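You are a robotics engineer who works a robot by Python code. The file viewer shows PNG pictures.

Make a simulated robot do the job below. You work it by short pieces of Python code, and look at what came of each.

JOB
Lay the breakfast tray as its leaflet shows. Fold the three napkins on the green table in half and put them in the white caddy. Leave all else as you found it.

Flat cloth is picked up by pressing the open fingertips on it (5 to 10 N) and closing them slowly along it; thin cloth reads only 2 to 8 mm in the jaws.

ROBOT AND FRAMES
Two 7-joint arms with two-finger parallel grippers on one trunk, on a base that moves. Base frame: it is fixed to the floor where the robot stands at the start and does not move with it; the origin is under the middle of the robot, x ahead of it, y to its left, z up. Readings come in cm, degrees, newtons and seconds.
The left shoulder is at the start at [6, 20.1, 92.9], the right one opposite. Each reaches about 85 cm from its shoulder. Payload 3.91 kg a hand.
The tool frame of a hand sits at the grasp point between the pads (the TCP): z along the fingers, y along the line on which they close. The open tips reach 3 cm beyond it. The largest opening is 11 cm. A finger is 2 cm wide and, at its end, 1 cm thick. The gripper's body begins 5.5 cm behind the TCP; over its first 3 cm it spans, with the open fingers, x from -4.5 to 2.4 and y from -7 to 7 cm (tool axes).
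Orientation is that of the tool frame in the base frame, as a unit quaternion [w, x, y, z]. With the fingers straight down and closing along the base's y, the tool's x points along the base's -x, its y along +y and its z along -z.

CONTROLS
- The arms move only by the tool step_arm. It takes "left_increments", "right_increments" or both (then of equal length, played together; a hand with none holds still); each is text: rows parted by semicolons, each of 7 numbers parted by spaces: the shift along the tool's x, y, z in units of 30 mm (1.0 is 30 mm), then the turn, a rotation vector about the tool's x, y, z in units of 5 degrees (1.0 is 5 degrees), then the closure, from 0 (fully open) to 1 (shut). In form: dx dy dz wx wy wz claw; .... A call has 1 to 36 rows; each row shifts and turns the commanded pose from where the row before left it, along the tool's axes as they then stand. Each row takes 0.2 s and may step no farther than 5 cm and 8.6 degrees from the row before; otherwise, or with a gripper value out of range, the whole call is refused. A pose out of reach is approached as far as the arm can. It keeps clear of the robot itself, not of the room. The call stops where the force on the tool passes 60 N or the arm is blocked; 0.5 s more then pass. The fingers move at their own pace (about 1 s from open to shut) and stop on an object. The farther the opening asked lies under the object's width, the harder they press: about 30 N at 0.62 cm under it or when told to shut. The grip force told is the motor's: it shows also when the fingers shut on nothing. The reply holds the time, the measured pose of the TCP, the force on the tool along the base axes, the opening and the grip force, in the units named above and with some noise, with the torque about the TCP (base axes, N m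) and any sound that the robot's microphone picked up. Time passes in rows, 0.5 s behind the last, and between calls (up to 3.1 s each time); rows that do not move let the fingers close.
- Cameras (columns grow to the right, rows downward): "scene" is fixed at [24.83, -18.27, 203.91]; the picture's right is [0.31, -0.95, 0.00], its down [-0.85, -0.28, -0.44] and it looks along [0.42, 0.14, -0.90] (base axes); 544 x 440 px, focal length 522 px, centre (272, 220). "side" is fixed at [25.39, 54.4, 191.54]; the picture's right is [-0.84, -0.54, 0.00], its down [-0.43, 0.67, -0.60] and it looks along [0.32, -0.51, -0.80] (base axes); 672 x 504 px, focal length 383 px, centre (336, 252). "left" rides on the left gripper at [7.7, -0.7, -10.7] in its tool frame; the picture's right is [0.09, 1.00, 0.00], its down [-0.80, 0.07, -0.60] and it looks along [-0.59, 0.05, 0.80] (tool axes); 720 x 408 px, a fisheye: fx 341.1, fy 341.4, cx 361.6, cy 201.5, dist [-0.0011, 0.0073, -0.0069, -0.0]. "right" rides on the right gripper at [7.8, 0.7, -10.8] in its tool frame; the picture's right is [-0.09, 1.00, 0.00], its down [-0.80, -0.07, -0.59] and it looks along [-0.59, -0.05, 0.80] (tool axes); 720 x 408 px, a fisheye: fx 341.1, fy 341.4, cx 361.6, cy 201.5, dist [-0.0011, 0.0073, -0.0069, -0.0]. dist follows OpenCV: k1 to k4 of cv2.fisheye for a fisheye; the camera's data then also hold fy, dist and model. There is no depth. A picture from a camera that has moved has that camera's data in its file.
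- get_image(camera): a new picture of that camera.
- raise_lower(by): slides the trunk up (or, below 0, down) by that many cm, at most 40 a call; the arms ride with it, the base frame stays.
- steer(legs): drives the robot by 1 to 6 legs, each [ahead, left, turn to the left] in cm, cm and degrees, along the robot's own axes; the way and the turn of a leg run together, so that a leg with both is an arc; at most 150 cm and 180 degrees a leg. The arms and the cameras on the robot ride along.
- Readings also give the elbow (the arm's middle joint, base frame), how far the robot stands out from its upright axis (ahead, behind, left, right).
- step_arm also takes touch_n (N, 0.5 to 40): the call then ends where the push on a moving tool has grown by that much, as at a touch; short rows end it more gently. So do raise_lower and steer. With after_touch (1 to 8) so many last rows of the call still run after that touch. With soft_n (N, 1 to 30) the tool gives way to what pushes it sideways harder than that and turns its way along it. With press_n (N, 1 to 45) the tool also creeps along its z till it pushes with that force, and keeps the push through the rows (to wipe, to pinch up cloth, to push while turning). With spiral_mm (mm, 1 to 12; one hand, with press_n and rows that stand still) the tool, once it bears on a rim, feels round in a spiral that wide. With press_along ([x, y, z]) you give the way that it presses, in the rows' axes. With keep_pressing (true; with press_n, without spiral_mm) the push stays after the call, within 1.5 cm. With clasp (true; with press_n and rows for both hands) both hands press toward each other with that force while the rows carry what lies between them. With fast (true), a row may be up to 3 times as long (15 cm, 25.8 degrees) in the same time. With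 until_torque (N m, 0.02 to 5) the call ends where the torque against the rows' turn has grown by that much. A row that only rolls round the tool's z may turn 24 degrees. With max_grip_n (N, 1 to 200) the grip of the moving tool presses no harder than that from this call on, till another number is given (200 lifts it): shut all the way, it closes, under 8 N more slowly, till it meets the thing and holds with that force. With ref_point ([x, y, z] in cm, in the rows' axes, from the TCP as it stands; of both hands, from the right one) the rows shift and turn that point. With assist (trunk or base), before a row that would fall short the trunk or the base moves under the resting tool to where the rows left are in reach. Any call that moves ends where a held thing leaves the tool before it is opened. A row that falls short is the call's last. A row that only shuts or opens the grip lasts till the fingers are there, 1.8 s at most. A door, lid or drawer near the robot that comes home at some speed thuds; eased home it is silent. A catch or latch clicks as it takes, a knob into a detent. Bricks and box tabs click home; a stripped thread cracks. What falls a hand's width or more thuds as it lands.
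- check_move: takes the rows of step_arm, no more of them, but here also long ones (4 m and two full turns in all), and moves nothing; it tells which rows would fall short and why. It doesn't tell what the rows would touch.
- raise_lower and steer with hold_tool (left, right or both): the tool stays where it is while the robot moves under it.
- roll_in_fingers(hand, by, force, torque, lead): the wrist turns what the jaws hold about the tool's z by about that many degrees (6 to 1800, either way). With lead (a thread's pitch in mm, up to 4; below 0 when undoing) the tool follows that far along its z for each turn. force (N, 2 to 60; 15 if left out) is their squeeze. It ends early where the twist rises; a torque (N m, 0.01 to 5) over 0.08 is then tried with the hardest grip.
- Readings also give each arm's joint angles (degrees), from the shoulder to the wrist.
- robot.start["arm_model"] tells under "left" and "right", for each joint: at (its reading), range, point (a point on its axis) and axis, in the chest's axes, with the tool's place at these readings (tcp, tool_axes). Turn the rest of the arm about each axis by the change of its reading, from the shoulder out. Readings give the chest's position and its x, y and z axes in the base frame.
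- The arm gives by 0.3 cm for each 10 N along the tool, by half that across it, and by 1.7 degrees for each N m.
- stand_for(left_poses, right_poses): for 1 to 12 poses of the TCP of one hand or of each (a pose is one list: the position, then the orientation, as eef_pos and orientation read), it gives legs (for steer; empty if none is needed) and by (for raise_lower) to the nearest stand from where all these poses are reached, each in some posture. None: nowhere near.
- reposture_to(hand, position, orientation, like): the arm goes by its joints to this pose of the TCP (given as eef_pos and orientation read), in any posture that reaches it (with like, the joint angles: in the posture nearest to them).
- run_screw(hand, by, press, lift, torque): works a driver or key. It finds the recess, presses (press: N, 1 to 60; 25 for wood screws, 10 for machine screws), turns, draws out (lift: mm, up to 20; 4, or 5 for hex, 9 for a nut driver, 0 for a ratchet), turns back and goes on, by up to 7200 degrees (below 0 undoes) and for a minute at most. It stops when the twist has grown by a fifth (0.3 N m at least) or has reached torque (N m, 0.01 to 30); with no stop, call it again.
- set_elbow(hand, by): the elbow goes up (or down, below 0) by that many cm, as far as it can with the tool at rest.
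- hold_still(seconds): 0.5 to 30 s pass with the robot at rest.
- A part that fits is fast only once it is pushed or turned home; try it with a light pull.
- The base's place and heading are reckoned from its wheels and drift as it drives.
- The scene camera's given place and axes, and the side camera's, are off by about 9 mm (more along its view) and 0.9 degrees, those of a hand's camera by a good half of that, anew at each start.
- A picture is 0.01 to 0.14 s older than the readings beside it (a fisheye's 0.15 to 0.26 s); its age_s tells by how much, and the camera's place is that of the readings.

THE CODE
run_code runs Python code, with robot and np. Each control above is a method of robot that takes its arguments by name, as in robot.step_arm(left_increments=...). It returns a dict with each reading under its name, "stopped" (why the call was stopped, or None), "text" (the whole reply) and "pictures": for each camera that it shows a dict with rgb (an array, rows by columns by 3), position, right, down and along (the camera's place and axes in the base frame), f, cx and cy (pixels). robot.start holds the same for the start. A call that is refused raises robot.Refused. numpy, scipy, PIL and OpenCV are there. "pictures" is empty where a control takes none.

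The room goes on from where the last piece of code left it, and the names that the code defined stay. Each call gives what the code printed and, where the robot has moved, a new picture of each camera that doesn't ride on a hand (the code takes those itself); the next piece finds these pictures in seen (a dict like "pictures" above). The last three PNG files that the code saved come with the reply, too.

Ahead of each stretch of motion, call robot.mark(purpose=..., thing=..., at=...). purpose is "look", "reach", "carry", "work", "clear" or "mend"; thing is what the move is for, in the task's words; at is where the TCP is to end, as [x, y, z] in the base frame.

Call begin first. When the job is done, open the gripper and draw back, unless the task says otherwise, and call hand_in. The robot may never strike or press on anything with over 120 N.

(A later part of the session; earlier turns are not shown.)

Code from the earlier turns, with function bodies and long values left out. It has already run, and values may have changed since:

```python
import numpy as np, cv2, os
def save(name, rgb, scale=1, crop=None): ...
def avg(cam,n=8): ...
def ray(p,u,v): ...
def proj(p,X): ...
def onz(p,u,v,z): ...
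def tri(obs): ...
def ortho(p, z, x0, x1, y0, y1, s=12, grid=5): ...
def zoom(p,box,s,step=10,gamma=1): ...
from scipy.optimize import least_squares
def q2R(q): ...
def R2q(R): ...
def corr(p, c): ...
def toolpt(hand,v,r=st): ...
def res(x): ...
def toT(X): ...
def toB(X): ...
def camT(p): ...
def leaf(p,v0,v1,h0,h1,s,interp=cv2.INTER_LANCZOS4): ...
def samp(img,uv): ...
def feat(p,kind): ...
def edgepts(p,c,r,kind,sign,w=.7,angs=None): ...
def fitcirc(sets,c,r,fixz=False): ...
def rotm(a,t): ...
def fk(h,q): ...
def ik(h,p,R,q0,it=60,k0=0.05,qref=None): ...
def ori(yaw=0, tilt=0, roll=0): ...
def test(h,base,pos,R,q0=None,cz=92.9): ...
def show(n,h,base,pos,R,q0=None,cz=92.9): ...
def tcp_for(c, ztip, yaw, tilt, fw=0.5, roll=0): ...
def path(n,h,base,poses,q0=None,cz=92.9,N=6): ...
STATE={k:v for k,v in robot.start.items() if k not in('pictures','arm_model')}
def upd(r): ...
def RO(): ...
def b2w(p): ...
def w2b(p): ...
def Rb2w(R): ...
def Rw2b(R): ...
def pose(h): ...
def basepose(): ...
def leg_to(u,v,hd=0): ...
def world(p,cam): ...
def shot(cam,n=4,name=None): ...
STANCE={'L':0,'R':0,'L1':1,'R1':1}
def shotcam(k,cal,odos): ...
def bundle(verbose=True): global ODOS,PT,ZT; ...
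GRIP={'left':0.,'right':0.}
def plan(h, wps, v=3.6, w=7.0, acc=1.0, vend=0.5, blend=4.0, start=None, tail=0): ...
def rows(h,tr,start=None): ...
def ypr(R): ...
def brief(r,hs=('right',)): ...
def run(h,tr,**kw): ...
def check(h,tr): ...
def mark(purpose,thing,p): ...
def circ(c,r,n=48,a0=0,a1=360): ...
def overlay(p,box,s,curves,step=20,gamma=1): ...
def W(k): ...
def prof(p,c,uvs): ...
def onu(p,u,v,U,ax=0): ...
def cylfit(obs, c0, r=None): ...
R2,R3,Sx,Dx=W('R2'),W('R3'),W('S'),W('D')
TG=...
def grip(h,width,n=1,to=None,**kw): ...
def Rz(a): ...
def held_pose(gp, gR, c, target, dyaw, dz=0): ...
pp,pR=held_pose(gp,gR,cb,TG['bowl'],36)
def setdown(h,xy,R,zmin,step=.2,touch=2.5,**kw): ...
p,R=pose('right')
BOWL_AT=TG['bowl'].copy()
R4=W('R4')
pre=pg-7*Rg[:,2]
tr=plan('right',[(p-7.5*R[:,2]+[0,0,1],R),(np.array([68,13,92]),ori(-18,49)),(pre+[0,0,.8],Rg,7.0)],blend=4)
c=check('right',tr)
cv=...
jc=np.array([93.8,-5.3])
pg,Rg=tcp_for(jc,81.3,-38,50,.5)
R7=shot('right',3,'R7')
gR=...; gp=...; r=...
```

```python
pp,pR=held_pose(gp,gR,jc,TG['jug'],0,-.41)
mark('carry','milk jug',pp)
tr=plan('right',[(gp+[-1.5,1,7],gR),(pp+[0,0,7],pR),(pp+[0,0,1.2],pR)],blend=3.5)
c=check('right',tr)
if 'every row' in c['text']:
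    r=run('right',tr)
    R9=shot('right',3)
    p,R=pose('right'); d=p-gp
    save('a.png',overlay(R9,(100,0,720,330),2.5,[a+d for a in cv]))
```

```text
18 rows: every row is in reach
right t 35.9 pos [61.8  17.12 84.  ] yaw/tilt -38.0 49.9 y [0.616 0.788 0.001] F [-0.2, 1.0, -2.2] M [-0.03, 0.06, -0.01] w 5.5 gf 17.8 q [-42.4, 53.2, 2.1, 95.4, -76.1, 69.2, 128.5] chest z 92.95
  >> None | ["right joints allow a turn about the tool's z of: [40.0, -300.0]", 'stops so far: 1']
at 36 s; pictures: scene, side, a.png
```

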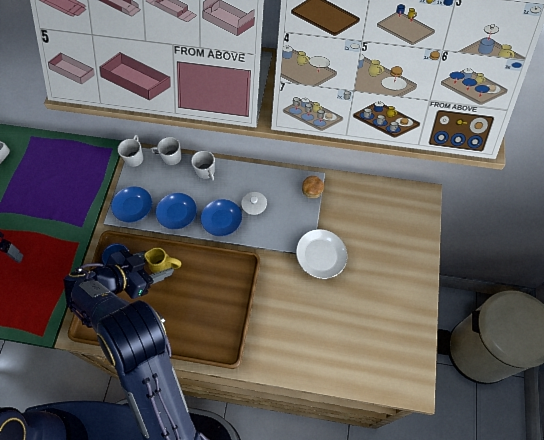

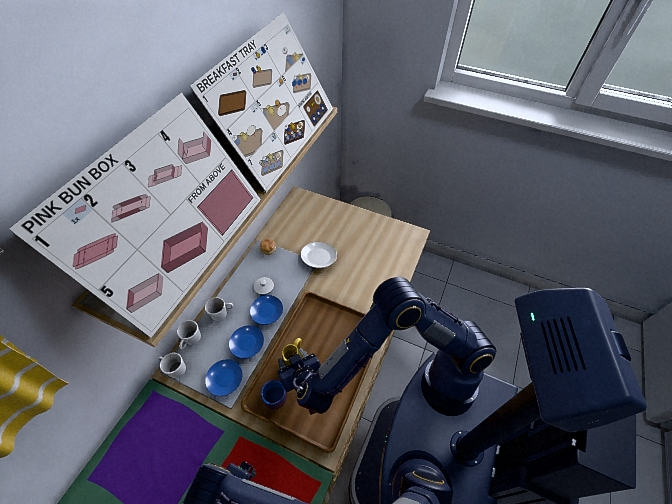

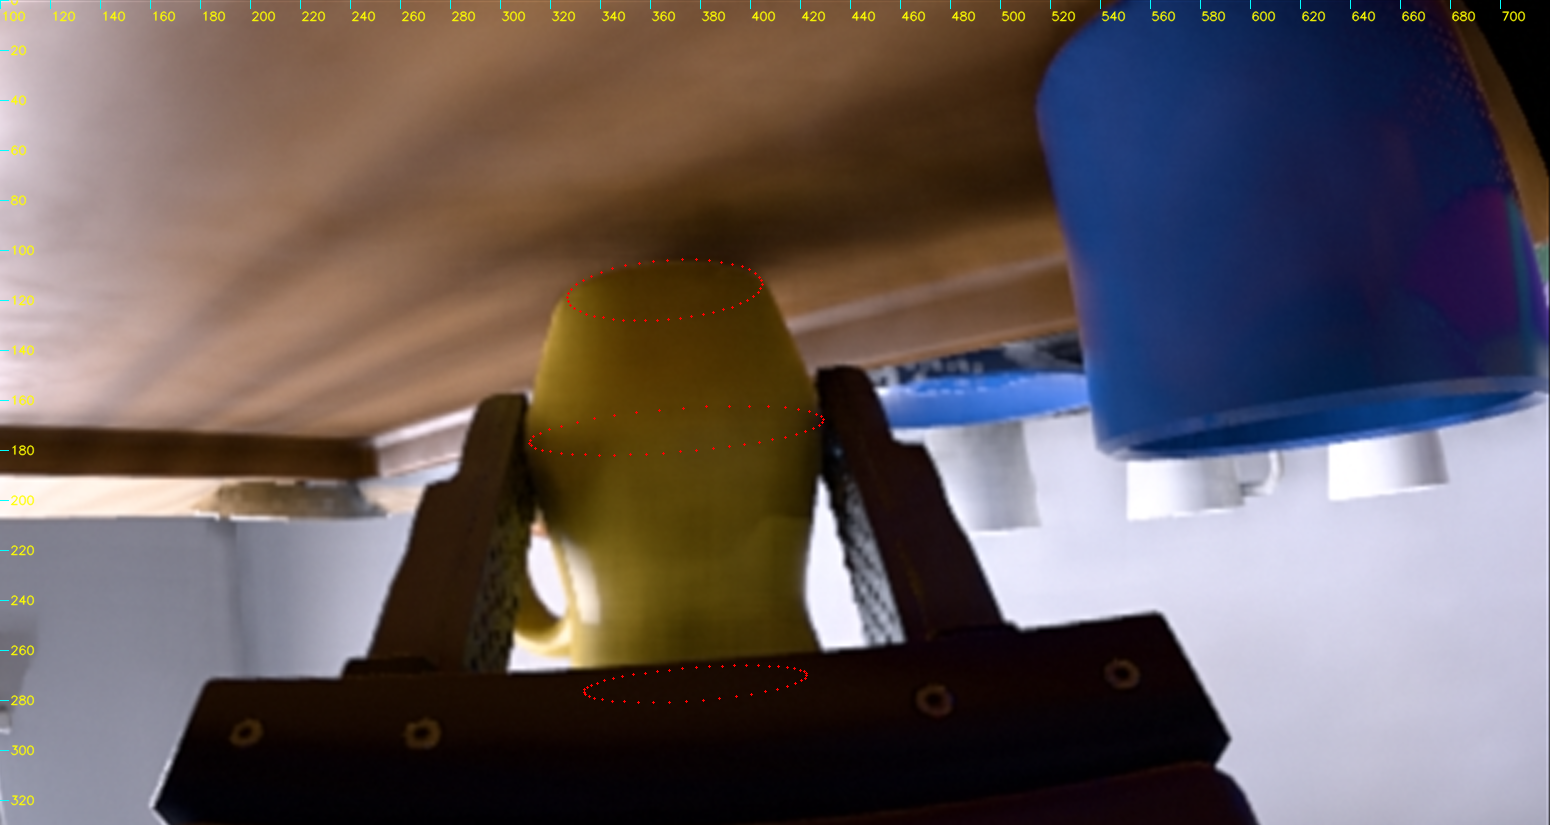

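```python
r=setdown('right',pp,pR,pp[2]-.6); print(pose('right')[0]-pp)
R6,R7,R5=W('R6'),W('R7'),W('R5')
k,e=cylfit([(R2,209,80),(R2,244,78),(R3,126.5,172),(R3,172,170),(R6,239.8,64),(R6,284.5,61)],[84.6,-3.5,1]); print(k,e)
print('head',prof(R3,k,[(127,164),(126.5,176),(171.5,162),(172,175)]),'stem',prof(R3,k,[(136,138),(136,156),(165.5,138),(165.5,156)]),'disc',prof(R3,k,[(228.5,122),(227,116)]),prof(R6,k,[(191,24),(337,18)]))
print('disc fit',cylfit([(R2,171.3,48),(R2,287.5,45),(R6,191,24),(R6,337,18),(R3,228.7,122)],[84.6,-3.5,3.4]))
print('bowl',cylfit([(R9,514.7,40),(R9,538.7,172),(R9,708,95),(R5,296.5,132),(R5,300.8,215),(R5,434,120),(R5,444,208)],[63,27,3.3]))
save('a.png',zoom(R3,(60,60,260,200),7,10)); save('b.png',overlay(R5,(220,60,520,260),4,[circ([*BOWL_AT,83.7],3.3),circ([*BOWL_AT,79],3.3)]))
```

```text
right t 38.0 pos [61.87 16.99 82.93] yaw/tilt -37.7 50.1 y [0.616 0.788 0.006] F [0.0, 1.1, -0.5] M [0.04, 0.09, 0.04] w 5.5 gf 17.8 q [-41.4, 54.3, 2.7, 96.0, -77.9, 68.9, 130.6] chest z 92.96
  >> stopped in row 8 (right hand): the force on the tool changed by as much as was asked; the commanded pose now lies on the row's line, as far along as the tool got | ["right joints allow a turn about the tool's z of: [40.0, -300.0]", 'stops so far: 1', "stopped in row 8 (right hand): the force on the tool changed by as much as was asked; the commanded pose now lies on the row's line, as far along as the tool got"]
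[ 0.04066709 -0.03381957  0.        ]
[84.72 -3.54  1.  ] [ 0.01 -0.01  0.01 -0.01 -0.01  0.01 -0.  ]
head [[81.5   1.  ]
 [81.99  1.  ]
 [81.37  0.96]
 [81.93  1.  ]] stem [[80.37  0.68]
 [81.14  0.62]
 [80.32  0.65]
 [81.11  0.69]] disc [[79.68  3.43]
 [79.39  3.36]] [[80.1   3.36]
 [79.82  3.45]]
disc fit (array([84.77, -3.55,  3.42]), array([ 0.02,  0.01, -0.02,  0.  , -0.02,  0.  ]))
bowl (array([64.55, 27.4 ,  3.66]), array([ 0.05,  0.09, -0.07, -0.05, -0.09,  0.03,  0.04,  0.  ]))
at 38 s; pictures: scene, side, a.png, b.png
```

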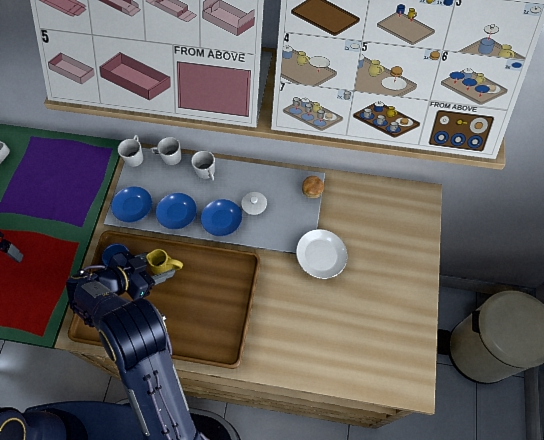

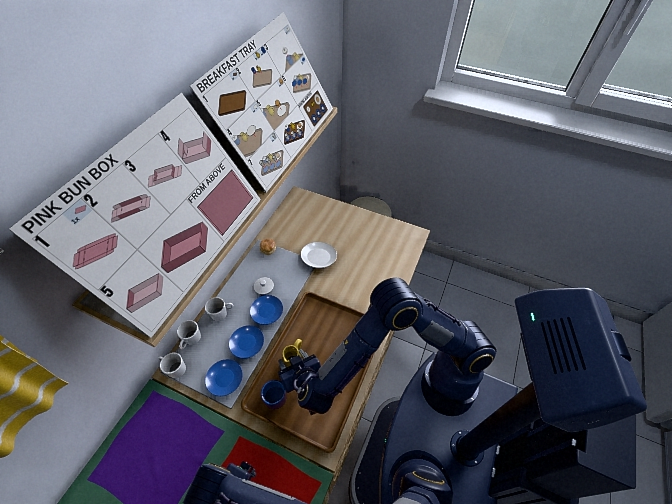

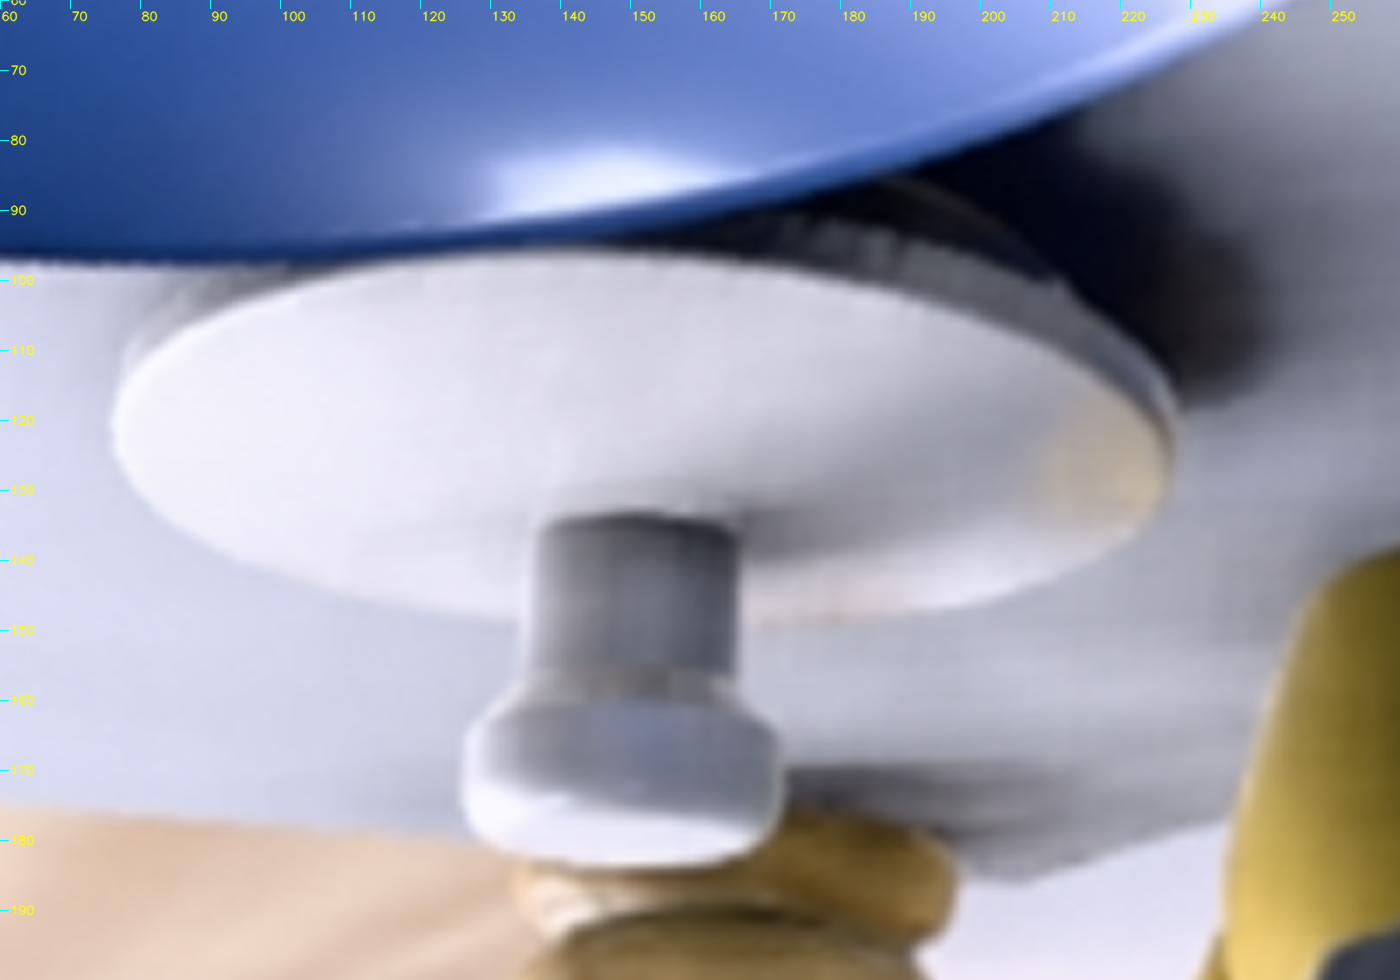

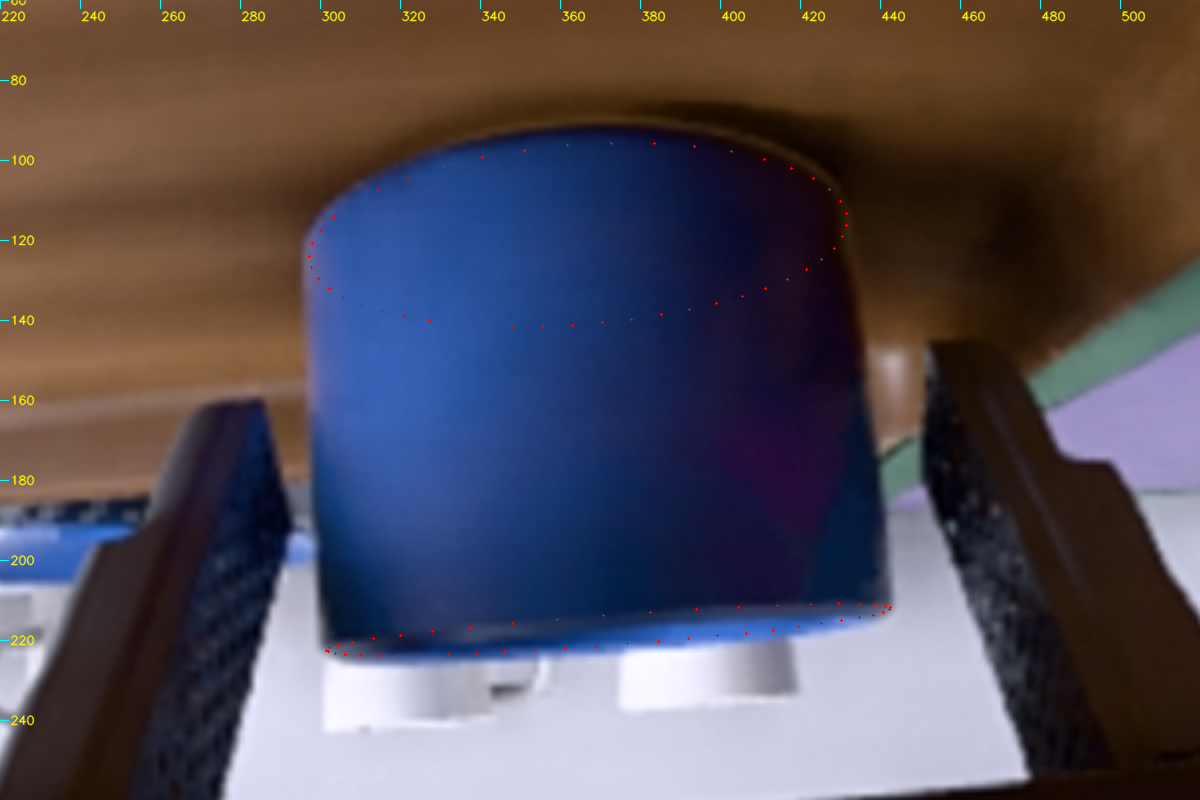

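```python
p,R=pose('right')
kc=np.array([84.73,-3.54]); pg,Rg=tcp_for(kc,80.9,0,20,.3); pre=pg-4*Rg[:,2]
mark('clear','milk jug',p-8*R[:,2])
r=grip('right',7.0)
mark('reach','sugar bowl lid',pg)
tr=plan('right',[(p-7*R[:,2]+[0,0,2.5],R),(np.array([66,10,95]),ori(-20,35)),(pre+[-1,0,2],Rg,3.8),(pre,Rg)],blend=4)
c=check('right',tr)
if 'every row' in c['text']:
    r=run('right',tr)
    R10=shot('right',4,'R10'); STANCE['R10']=1
    cv=[circ([*kc,82.1],1),circ([*kc,79.8],3.42),circ([*PT['sauc3'][:2],80.2],5.4,90),circ([*PT['sauc2'][:2],80.2],5.4,90)]
    save('a.png',overlay(R10,(0,0,720,330),2.2,cv))
```

```text
right t 38.5 pos [61.88 16.93 82.97] yaw/tilt -37.7 50.1 y [0.616 0.788 0.006] F [0.0, 0.2, 0.2] M [0.0, 0.05, 0.03] w 6.99 gf 0.0 q [-41.4, 54.3, 2.7, 96.0, -77.9, 68.9, 130.5] chest z 92.96
  >> None | ['left_mean force: [-0.04, -0.47, -0.03]', 'right_mean force: [0.03, 0.67, -0.23]', "right joints allow a turn about the tool's z of: [40.0, -300.0]", 'stops so far: 1']
17 rows: every row is in reach
right t 42.5 pos [82.61 -3.52 87.56] yaw/tilt 0.1 20.1 y [-0.003  1.    -0.001] F [-0.2, 0.4, 0.6] M [-0.06, 0.0, -0.01] w 3.8 gf 0.0 q [3.3, 56.0, 22.2, 47.7, -44.0, 64.6, 16.5] chest z 92.98
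  >> None | ["right joints allow a turn about the tool's z of: [170.0, -190.0]", 'stops so far: 1']
at 43 s; pictures: scene, side, a.png
```

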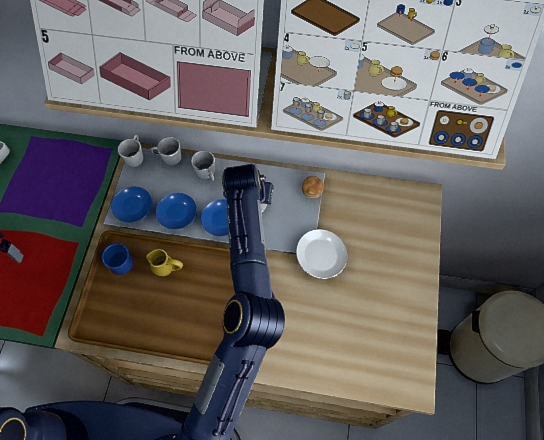

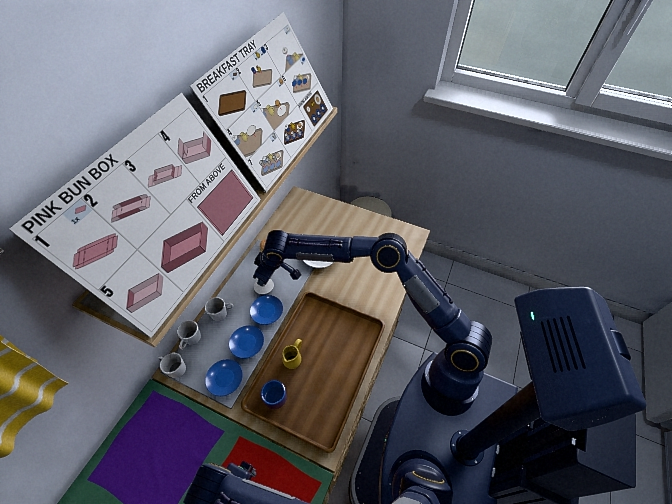

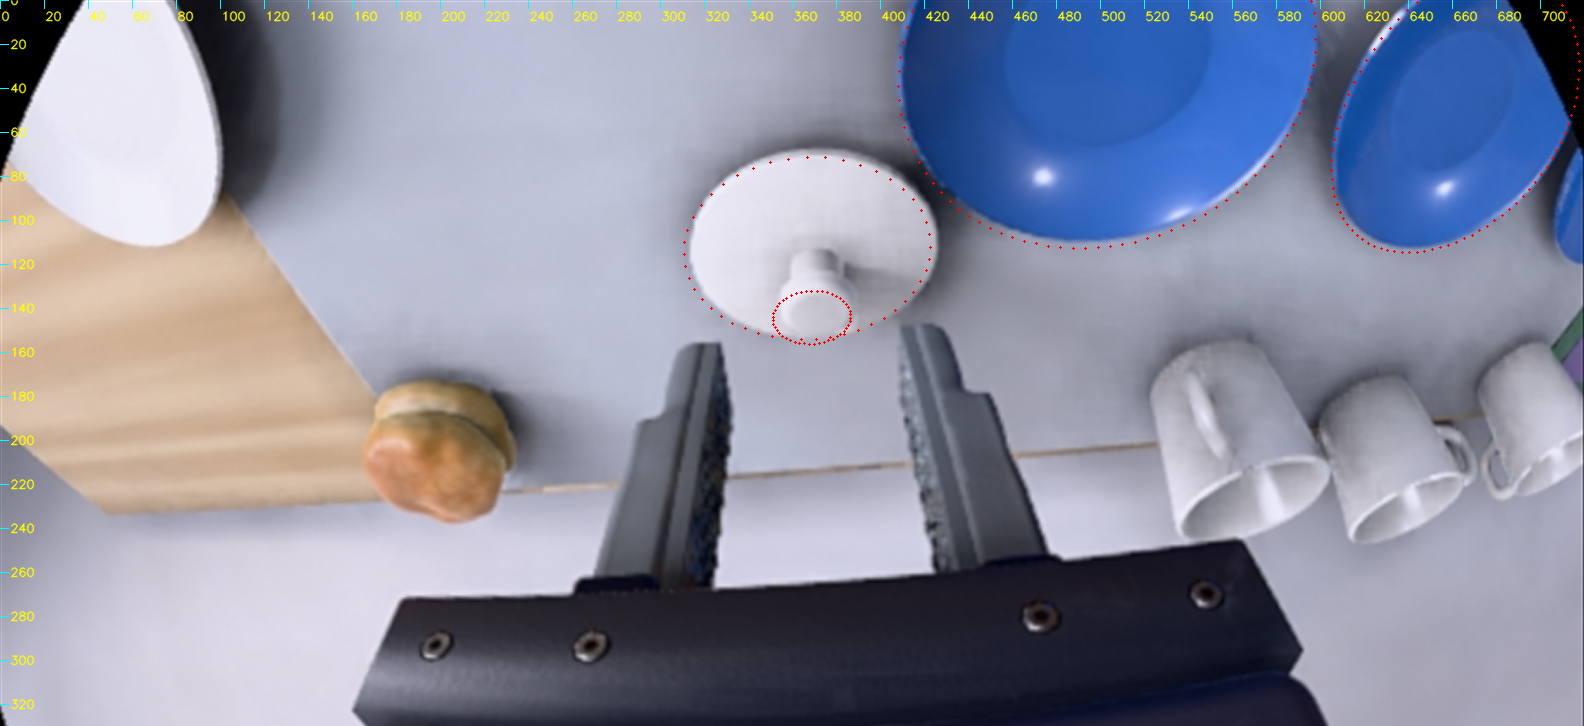

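```python
ps=[robot.get_image(camera='right')['pictures']['right'] for _ in range(4)]
for p in ps: print(p['position'],p['along'],p['age_s'])
print(STATE['right_eef_pos'],STATE['right_orientation'],STATE['clock'])
R10=W('R10')
def fitc(sets,c,r,fix=()):
    x0=np.array([*c,r],float)
    def rs(x):
        o=[np.linalg.norm(onz(p,e[:,0],e[:,1],x[2])[:,:2]-x[:2],axis=1)-x[3] for p,e in sets]
        return np.concatenate(o+[[(x[i]-x0[i])*(100 if i in fix else 1e-3) for i in range(4)]])
    s=least_squares(rs,x0,loss='soft_l1',f_scale=.03); return s.x.round(3),np.median(abs(s.fun)).round(3)
eL=edgepts(R10,(*kc,79.8),3.42,'R',-1,.5,np.arange(45,315,5))
print('lid',fitc([(R10,eL)],(*kc,79.8),3.42,(2,)),fitc([(R10,eL)],(*kc,79.8),3.42,(3,)))
s3=(*PT['sauc3'][:2],80.1)
e10=edgepts(R10,s3,5.35,'R',1,.5,np.arange(-115,60,4))
eL1=edgepts(W('L1'),s3,5.35,'R',1,.8,np.arange(-170,20,6))
e3=edgepts(R3,s3,5.35,'R',1,.6,np.arange(-50,0,3))
for z in (79.7,79.9,80.1,80.3): print(z,fitc([(R10,e10)],(*s3[:2],z),5.35,(2,)),fitc([(W('L1'),eL1)],(*s3[:2],z),5.35,(2,)))
eS=edgepts(Sx,s3,5.35,'R',1,.7); eD=edgepts(Dx,s3,5.35,'R',1,.7)
print('all',fitc([(R10,e10),(W('L1'),eL1),(R3,e3),(Sx,eS),(Dx,eD)],s3,5.35))
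print('R only',fitc([(R10,e10),(R3,e3)],s3,5.35))
im=zoom(R10,(290,0,720,180),3.6,20)
for a in np.vstack([eL,e10]): cv2.circle(im,(int((a[0]-290)*3.6),int(a[1]*3.6)),1,(255,0,0),-1)
save('a.png',im)
save('b.png',zoom(W('R4'),(80,150,300,215),7,10))
```

```text
[71.18  8.04 95.05] [ 0.8315  0.0729 -0.5508] 0.227
[71.18  8.04 95.05] [ 0.8315  0.0729 -0.5508] 0.227
[71.18  8.04 95.05] [ 0.8315  0.0729 -0.5508] 0.227
[71.18  8.04 95.05] [ 0.8315  0.0729 -0.5508] 0.227
[82.11, 8.99, 87.56] [0.174, -0.075, 0.982, 0.013] 42.5
lid (array([84.604, -3.37 , 79.8  ,  3.44 ]), np.float64(0.032)) (array([84.516, -3.369, 79.896,  3.42 ]), np.float64(0.031))
79.7 (array([79.264,  4.437, 79.7  ,  5.41 ]), np.float64(0.021)) (array([79.436,  3.603, 79.7  ,  5.235]), np.float64(0.061))
79.9 (array([79.153,  4.34 , 79.9  ,  5.34 ]), np.float64(0.021)) (array([79.185,  3.996, 79.9  ,  5.193]), np.float64(0.06))
80.1 (array([79.041,  4.242, 80.1  ,  5.271]), np.float64(0.021)) (array([78.933,  4.39 , 80.1  ,  5.151]), np.float64(0.06))
80.3 (array([78.93 ,  4.144, 80.3  ,  5.201]), np.float64(0.021)) (array([78.682,  4.784, 80.3  ,  5.109]), np.float64(0.059))
all (array([79.014,  4.344, 79.984,  5.416]), np.float64(0.093))
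R only (array([79.03 ,  4.238, 80.113,  5.269]), np.float64(0.021))
at 43 s; pictures: a.png, b.png
```

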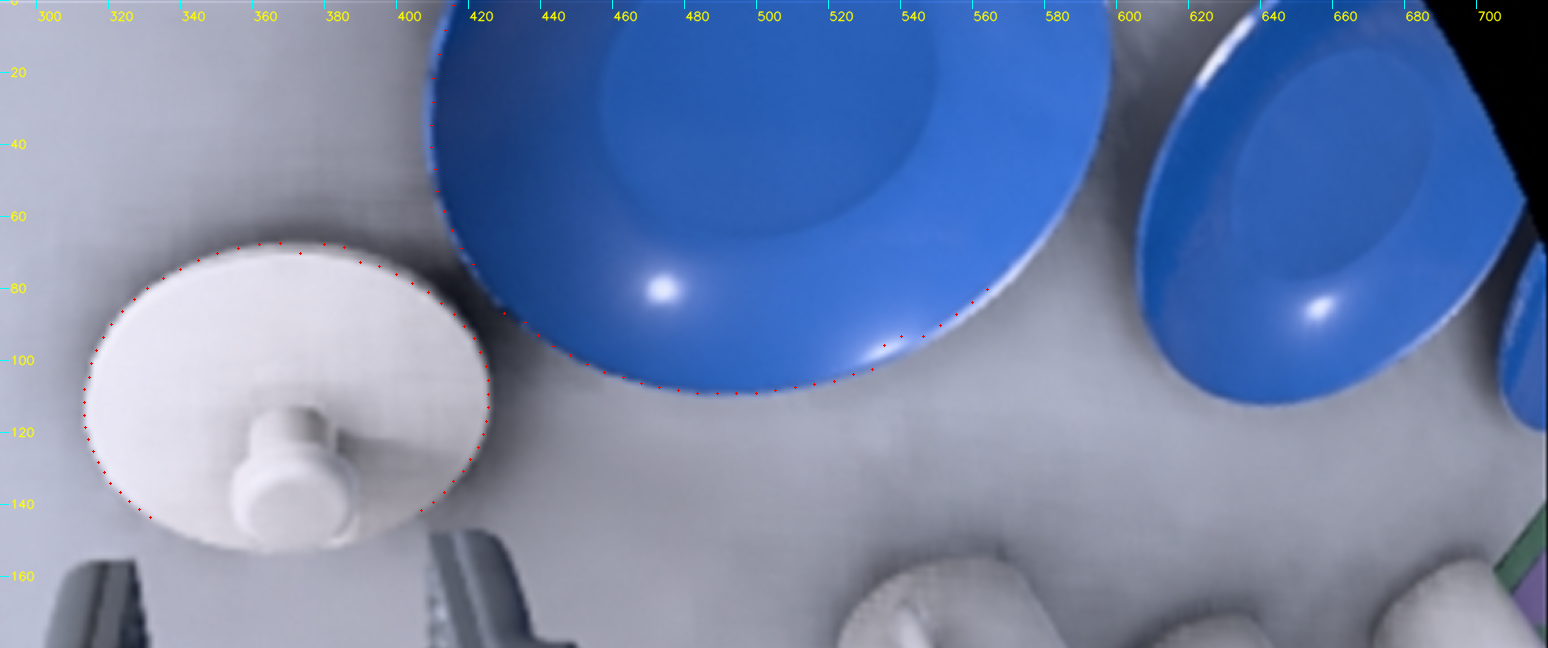

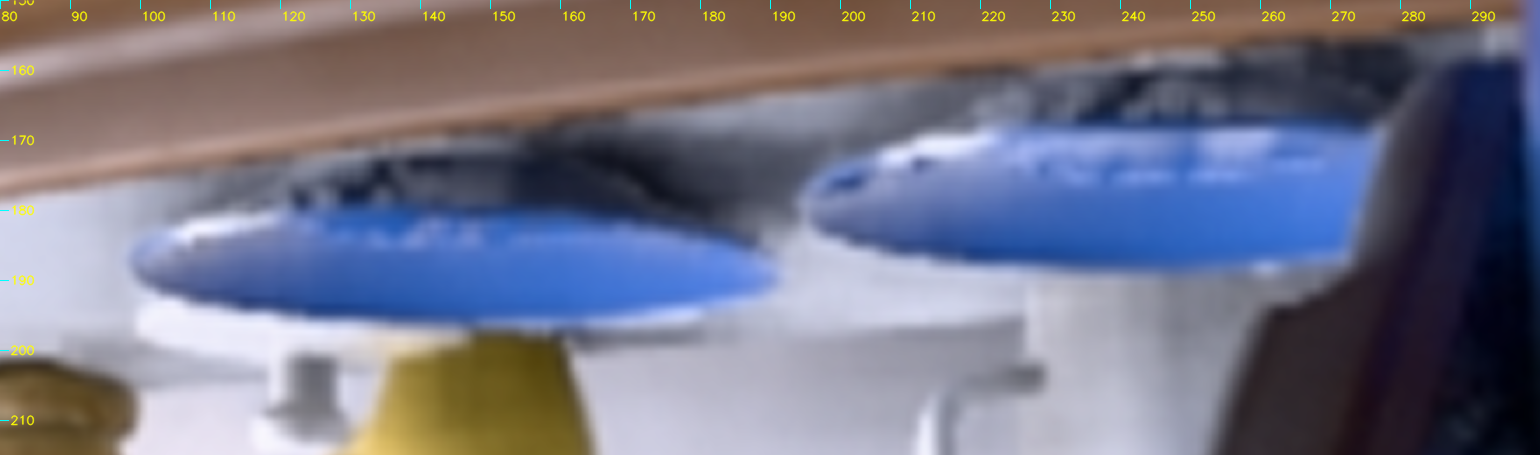

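```python
R4=W('R4'); print(prof(R4,(79.03,4.24),[(98.7,187),(191,189)]))
kc=np.array([84.62,-3.40]); pg,Rg=tcp_for(kc,80.95,0,20,.3)
r=run('right',plan('right',[(pg,Rg)],v=2,vend=.3),touch_n=4)
r=grip('right',0,max_grip_n=20)
gp,gR=pose('right')
R11=shot('right',3,'R11'); STANCE['R11']=1
cvl=[circ([*kc,82.1],1),circ([*kc,79.8],3.42),circ([*kc,79.4],3.42)]
save('a.png',overlay(R11,(240,50,500,260),5,cvl))
```

```text
[[79.88  5.31]
 [79.97  5.25]]
right t 44.6 pos [83.9  -3.44 83.78] yaw/tilt 0.1 20.1 y [-0.003  1.    -0.001] F [0.0, 0.5, 0.3] M [-0.08, 0.02, -0.02] w 3.8 gf 0.0 q [3.7, 60.6, 21.1, 45.4, -44.4, 61.7, 16.1] chest z 92.98
  >> None | ["right joints allow a turn about the tool's z of: [170.0, -190.0]", 'stops so far: 1']
right t 46.4 pos [83.93 -3.37 83.8 ] yaw/tilt -0.7 19.9 y [ 0.005  1.    -0.003] F [0.2, 0.0, 0.1] M [-0.01, 0.04, -0.01] w 1.84 gf 17.7 q [3.3, 60.8, 20.9, 44.9, -44.4, 62.2, 16.6] chest z 92.98
  >> None | ['left_mean force: [0.05, -0.17, 0.12]', 'right_mean force: [0.2, 0.15, 0.1]', "right joints allow a turn about the tool's z of: [170.0, -190.0]", 'stops so far: 1']
at 46 s; pictures: scene, side, a.png
```

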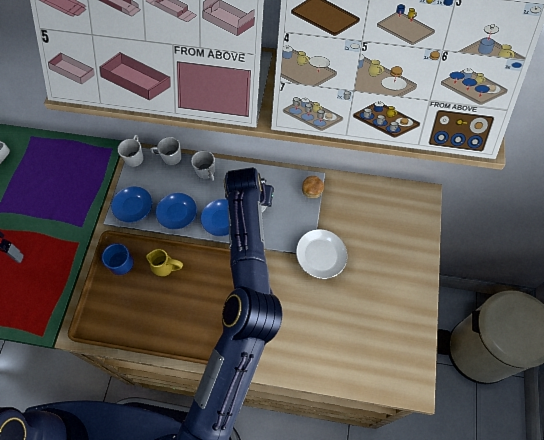

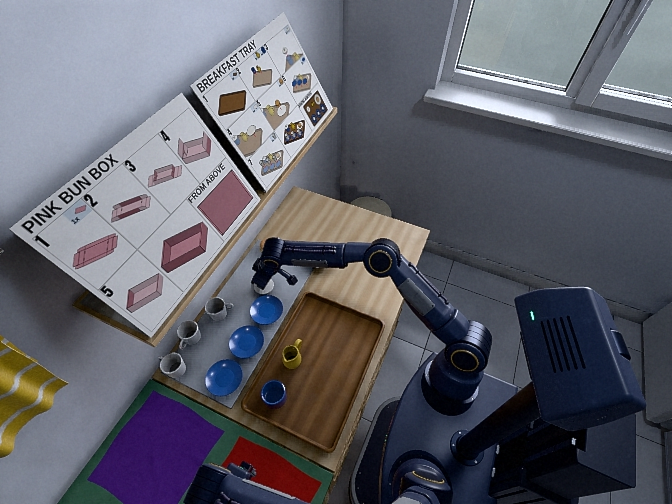

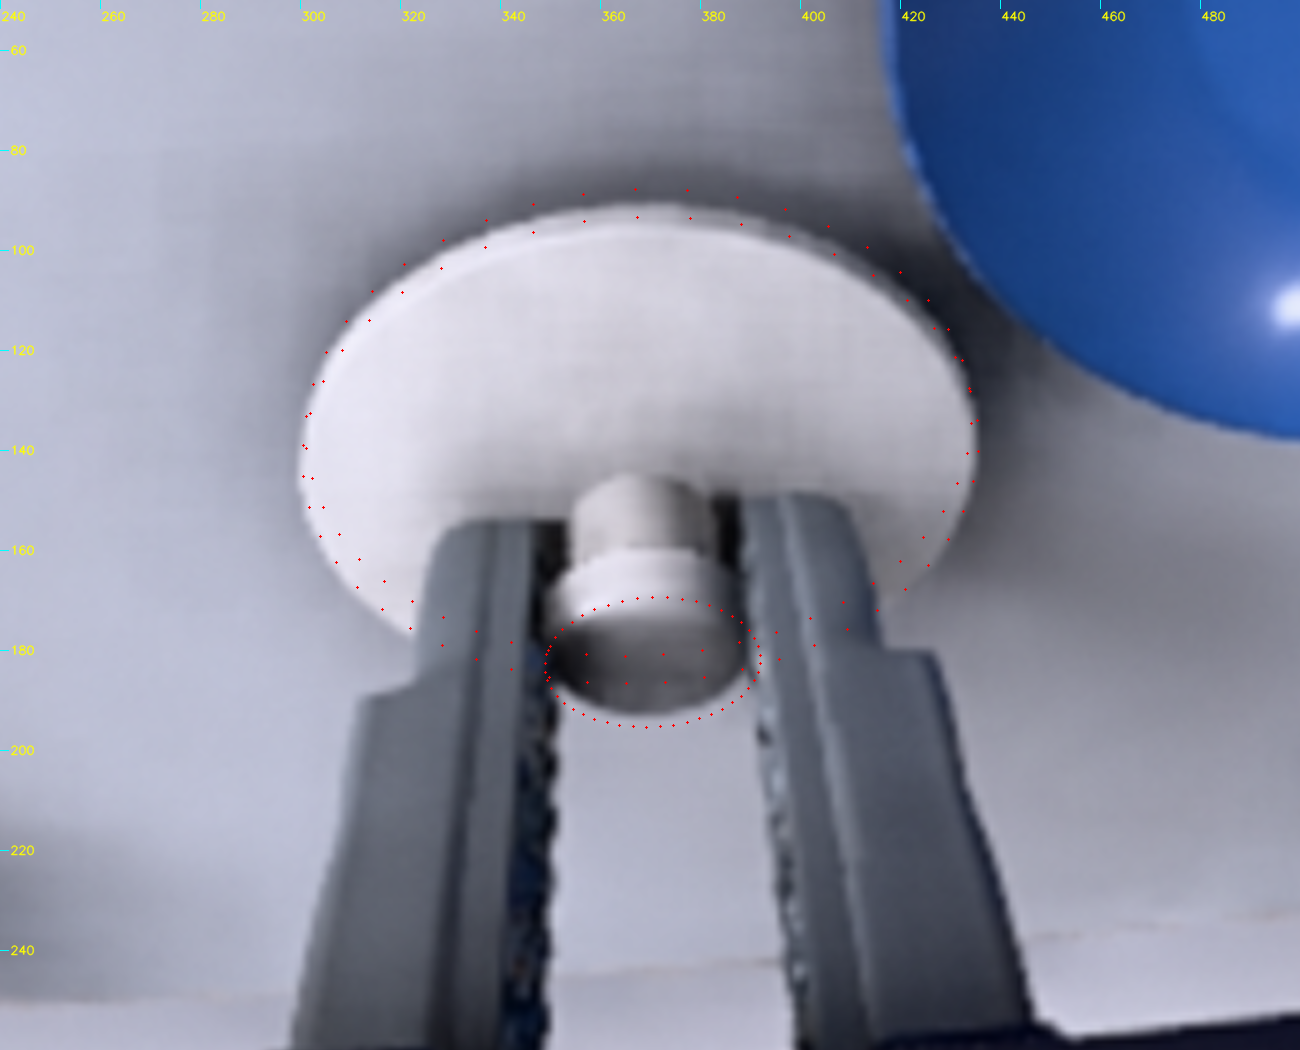

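```python
kc=np.array([84.66,-3.41])
pp,pR=held_pose(gp,gR,kc,BOWL_AT,15,4.15)
mark('carry','sugar bowl lid',pp)
tr=plan('right',[(gp+[-1,0,9],gR),(pp+[4,-6,6.5],pR),(pp+[0,0,5.5],pR),(pp+[0,0,2.5],pR)],blend=3.5)
c=check('right',tr)
if 'every row' in c['text']:
    r=run('right',tr)
    R12=shot('right',4,'R12'); STANCE['R12']=1
    p,R=pose('right')
    lc=p+R@gR.T@(np.array([*kc,79.9])-gp); print('lid centre',lc)
    save('a.png',overlay(R12,(240,10,500,220),5,[circ(lc,3.42),circ([*BOWL_AT,83.7],3.3),circ([*BOWL_AT,79],3.3)]))
    save('b.png',zoom(R12,(0,0,720,330),2.2,20))
```

```text
18 rows: every row is in reach
right t 50.3 pos [62.33 27.23 90.34] yaw/tilt 14.2 19.9 y [-0.258  0.966 -0.005] F [0.1, 0.3, -0.2] M [-0.04, 0.03, -0.02] w 1.84 gf 17.8 q [-27.6, 48.1, 23.5, 78.7, -48.4, 60.9, 50.3] chest z 92.9
  >> None | ["right joints allow a turn about the tool's z of: [180.0, -230.0]", 'stops so far: 1']
lid centre [63.04513437 27.37383    86.44119928]
at 50 s; pictures: scene, side, a.png, b.png
```

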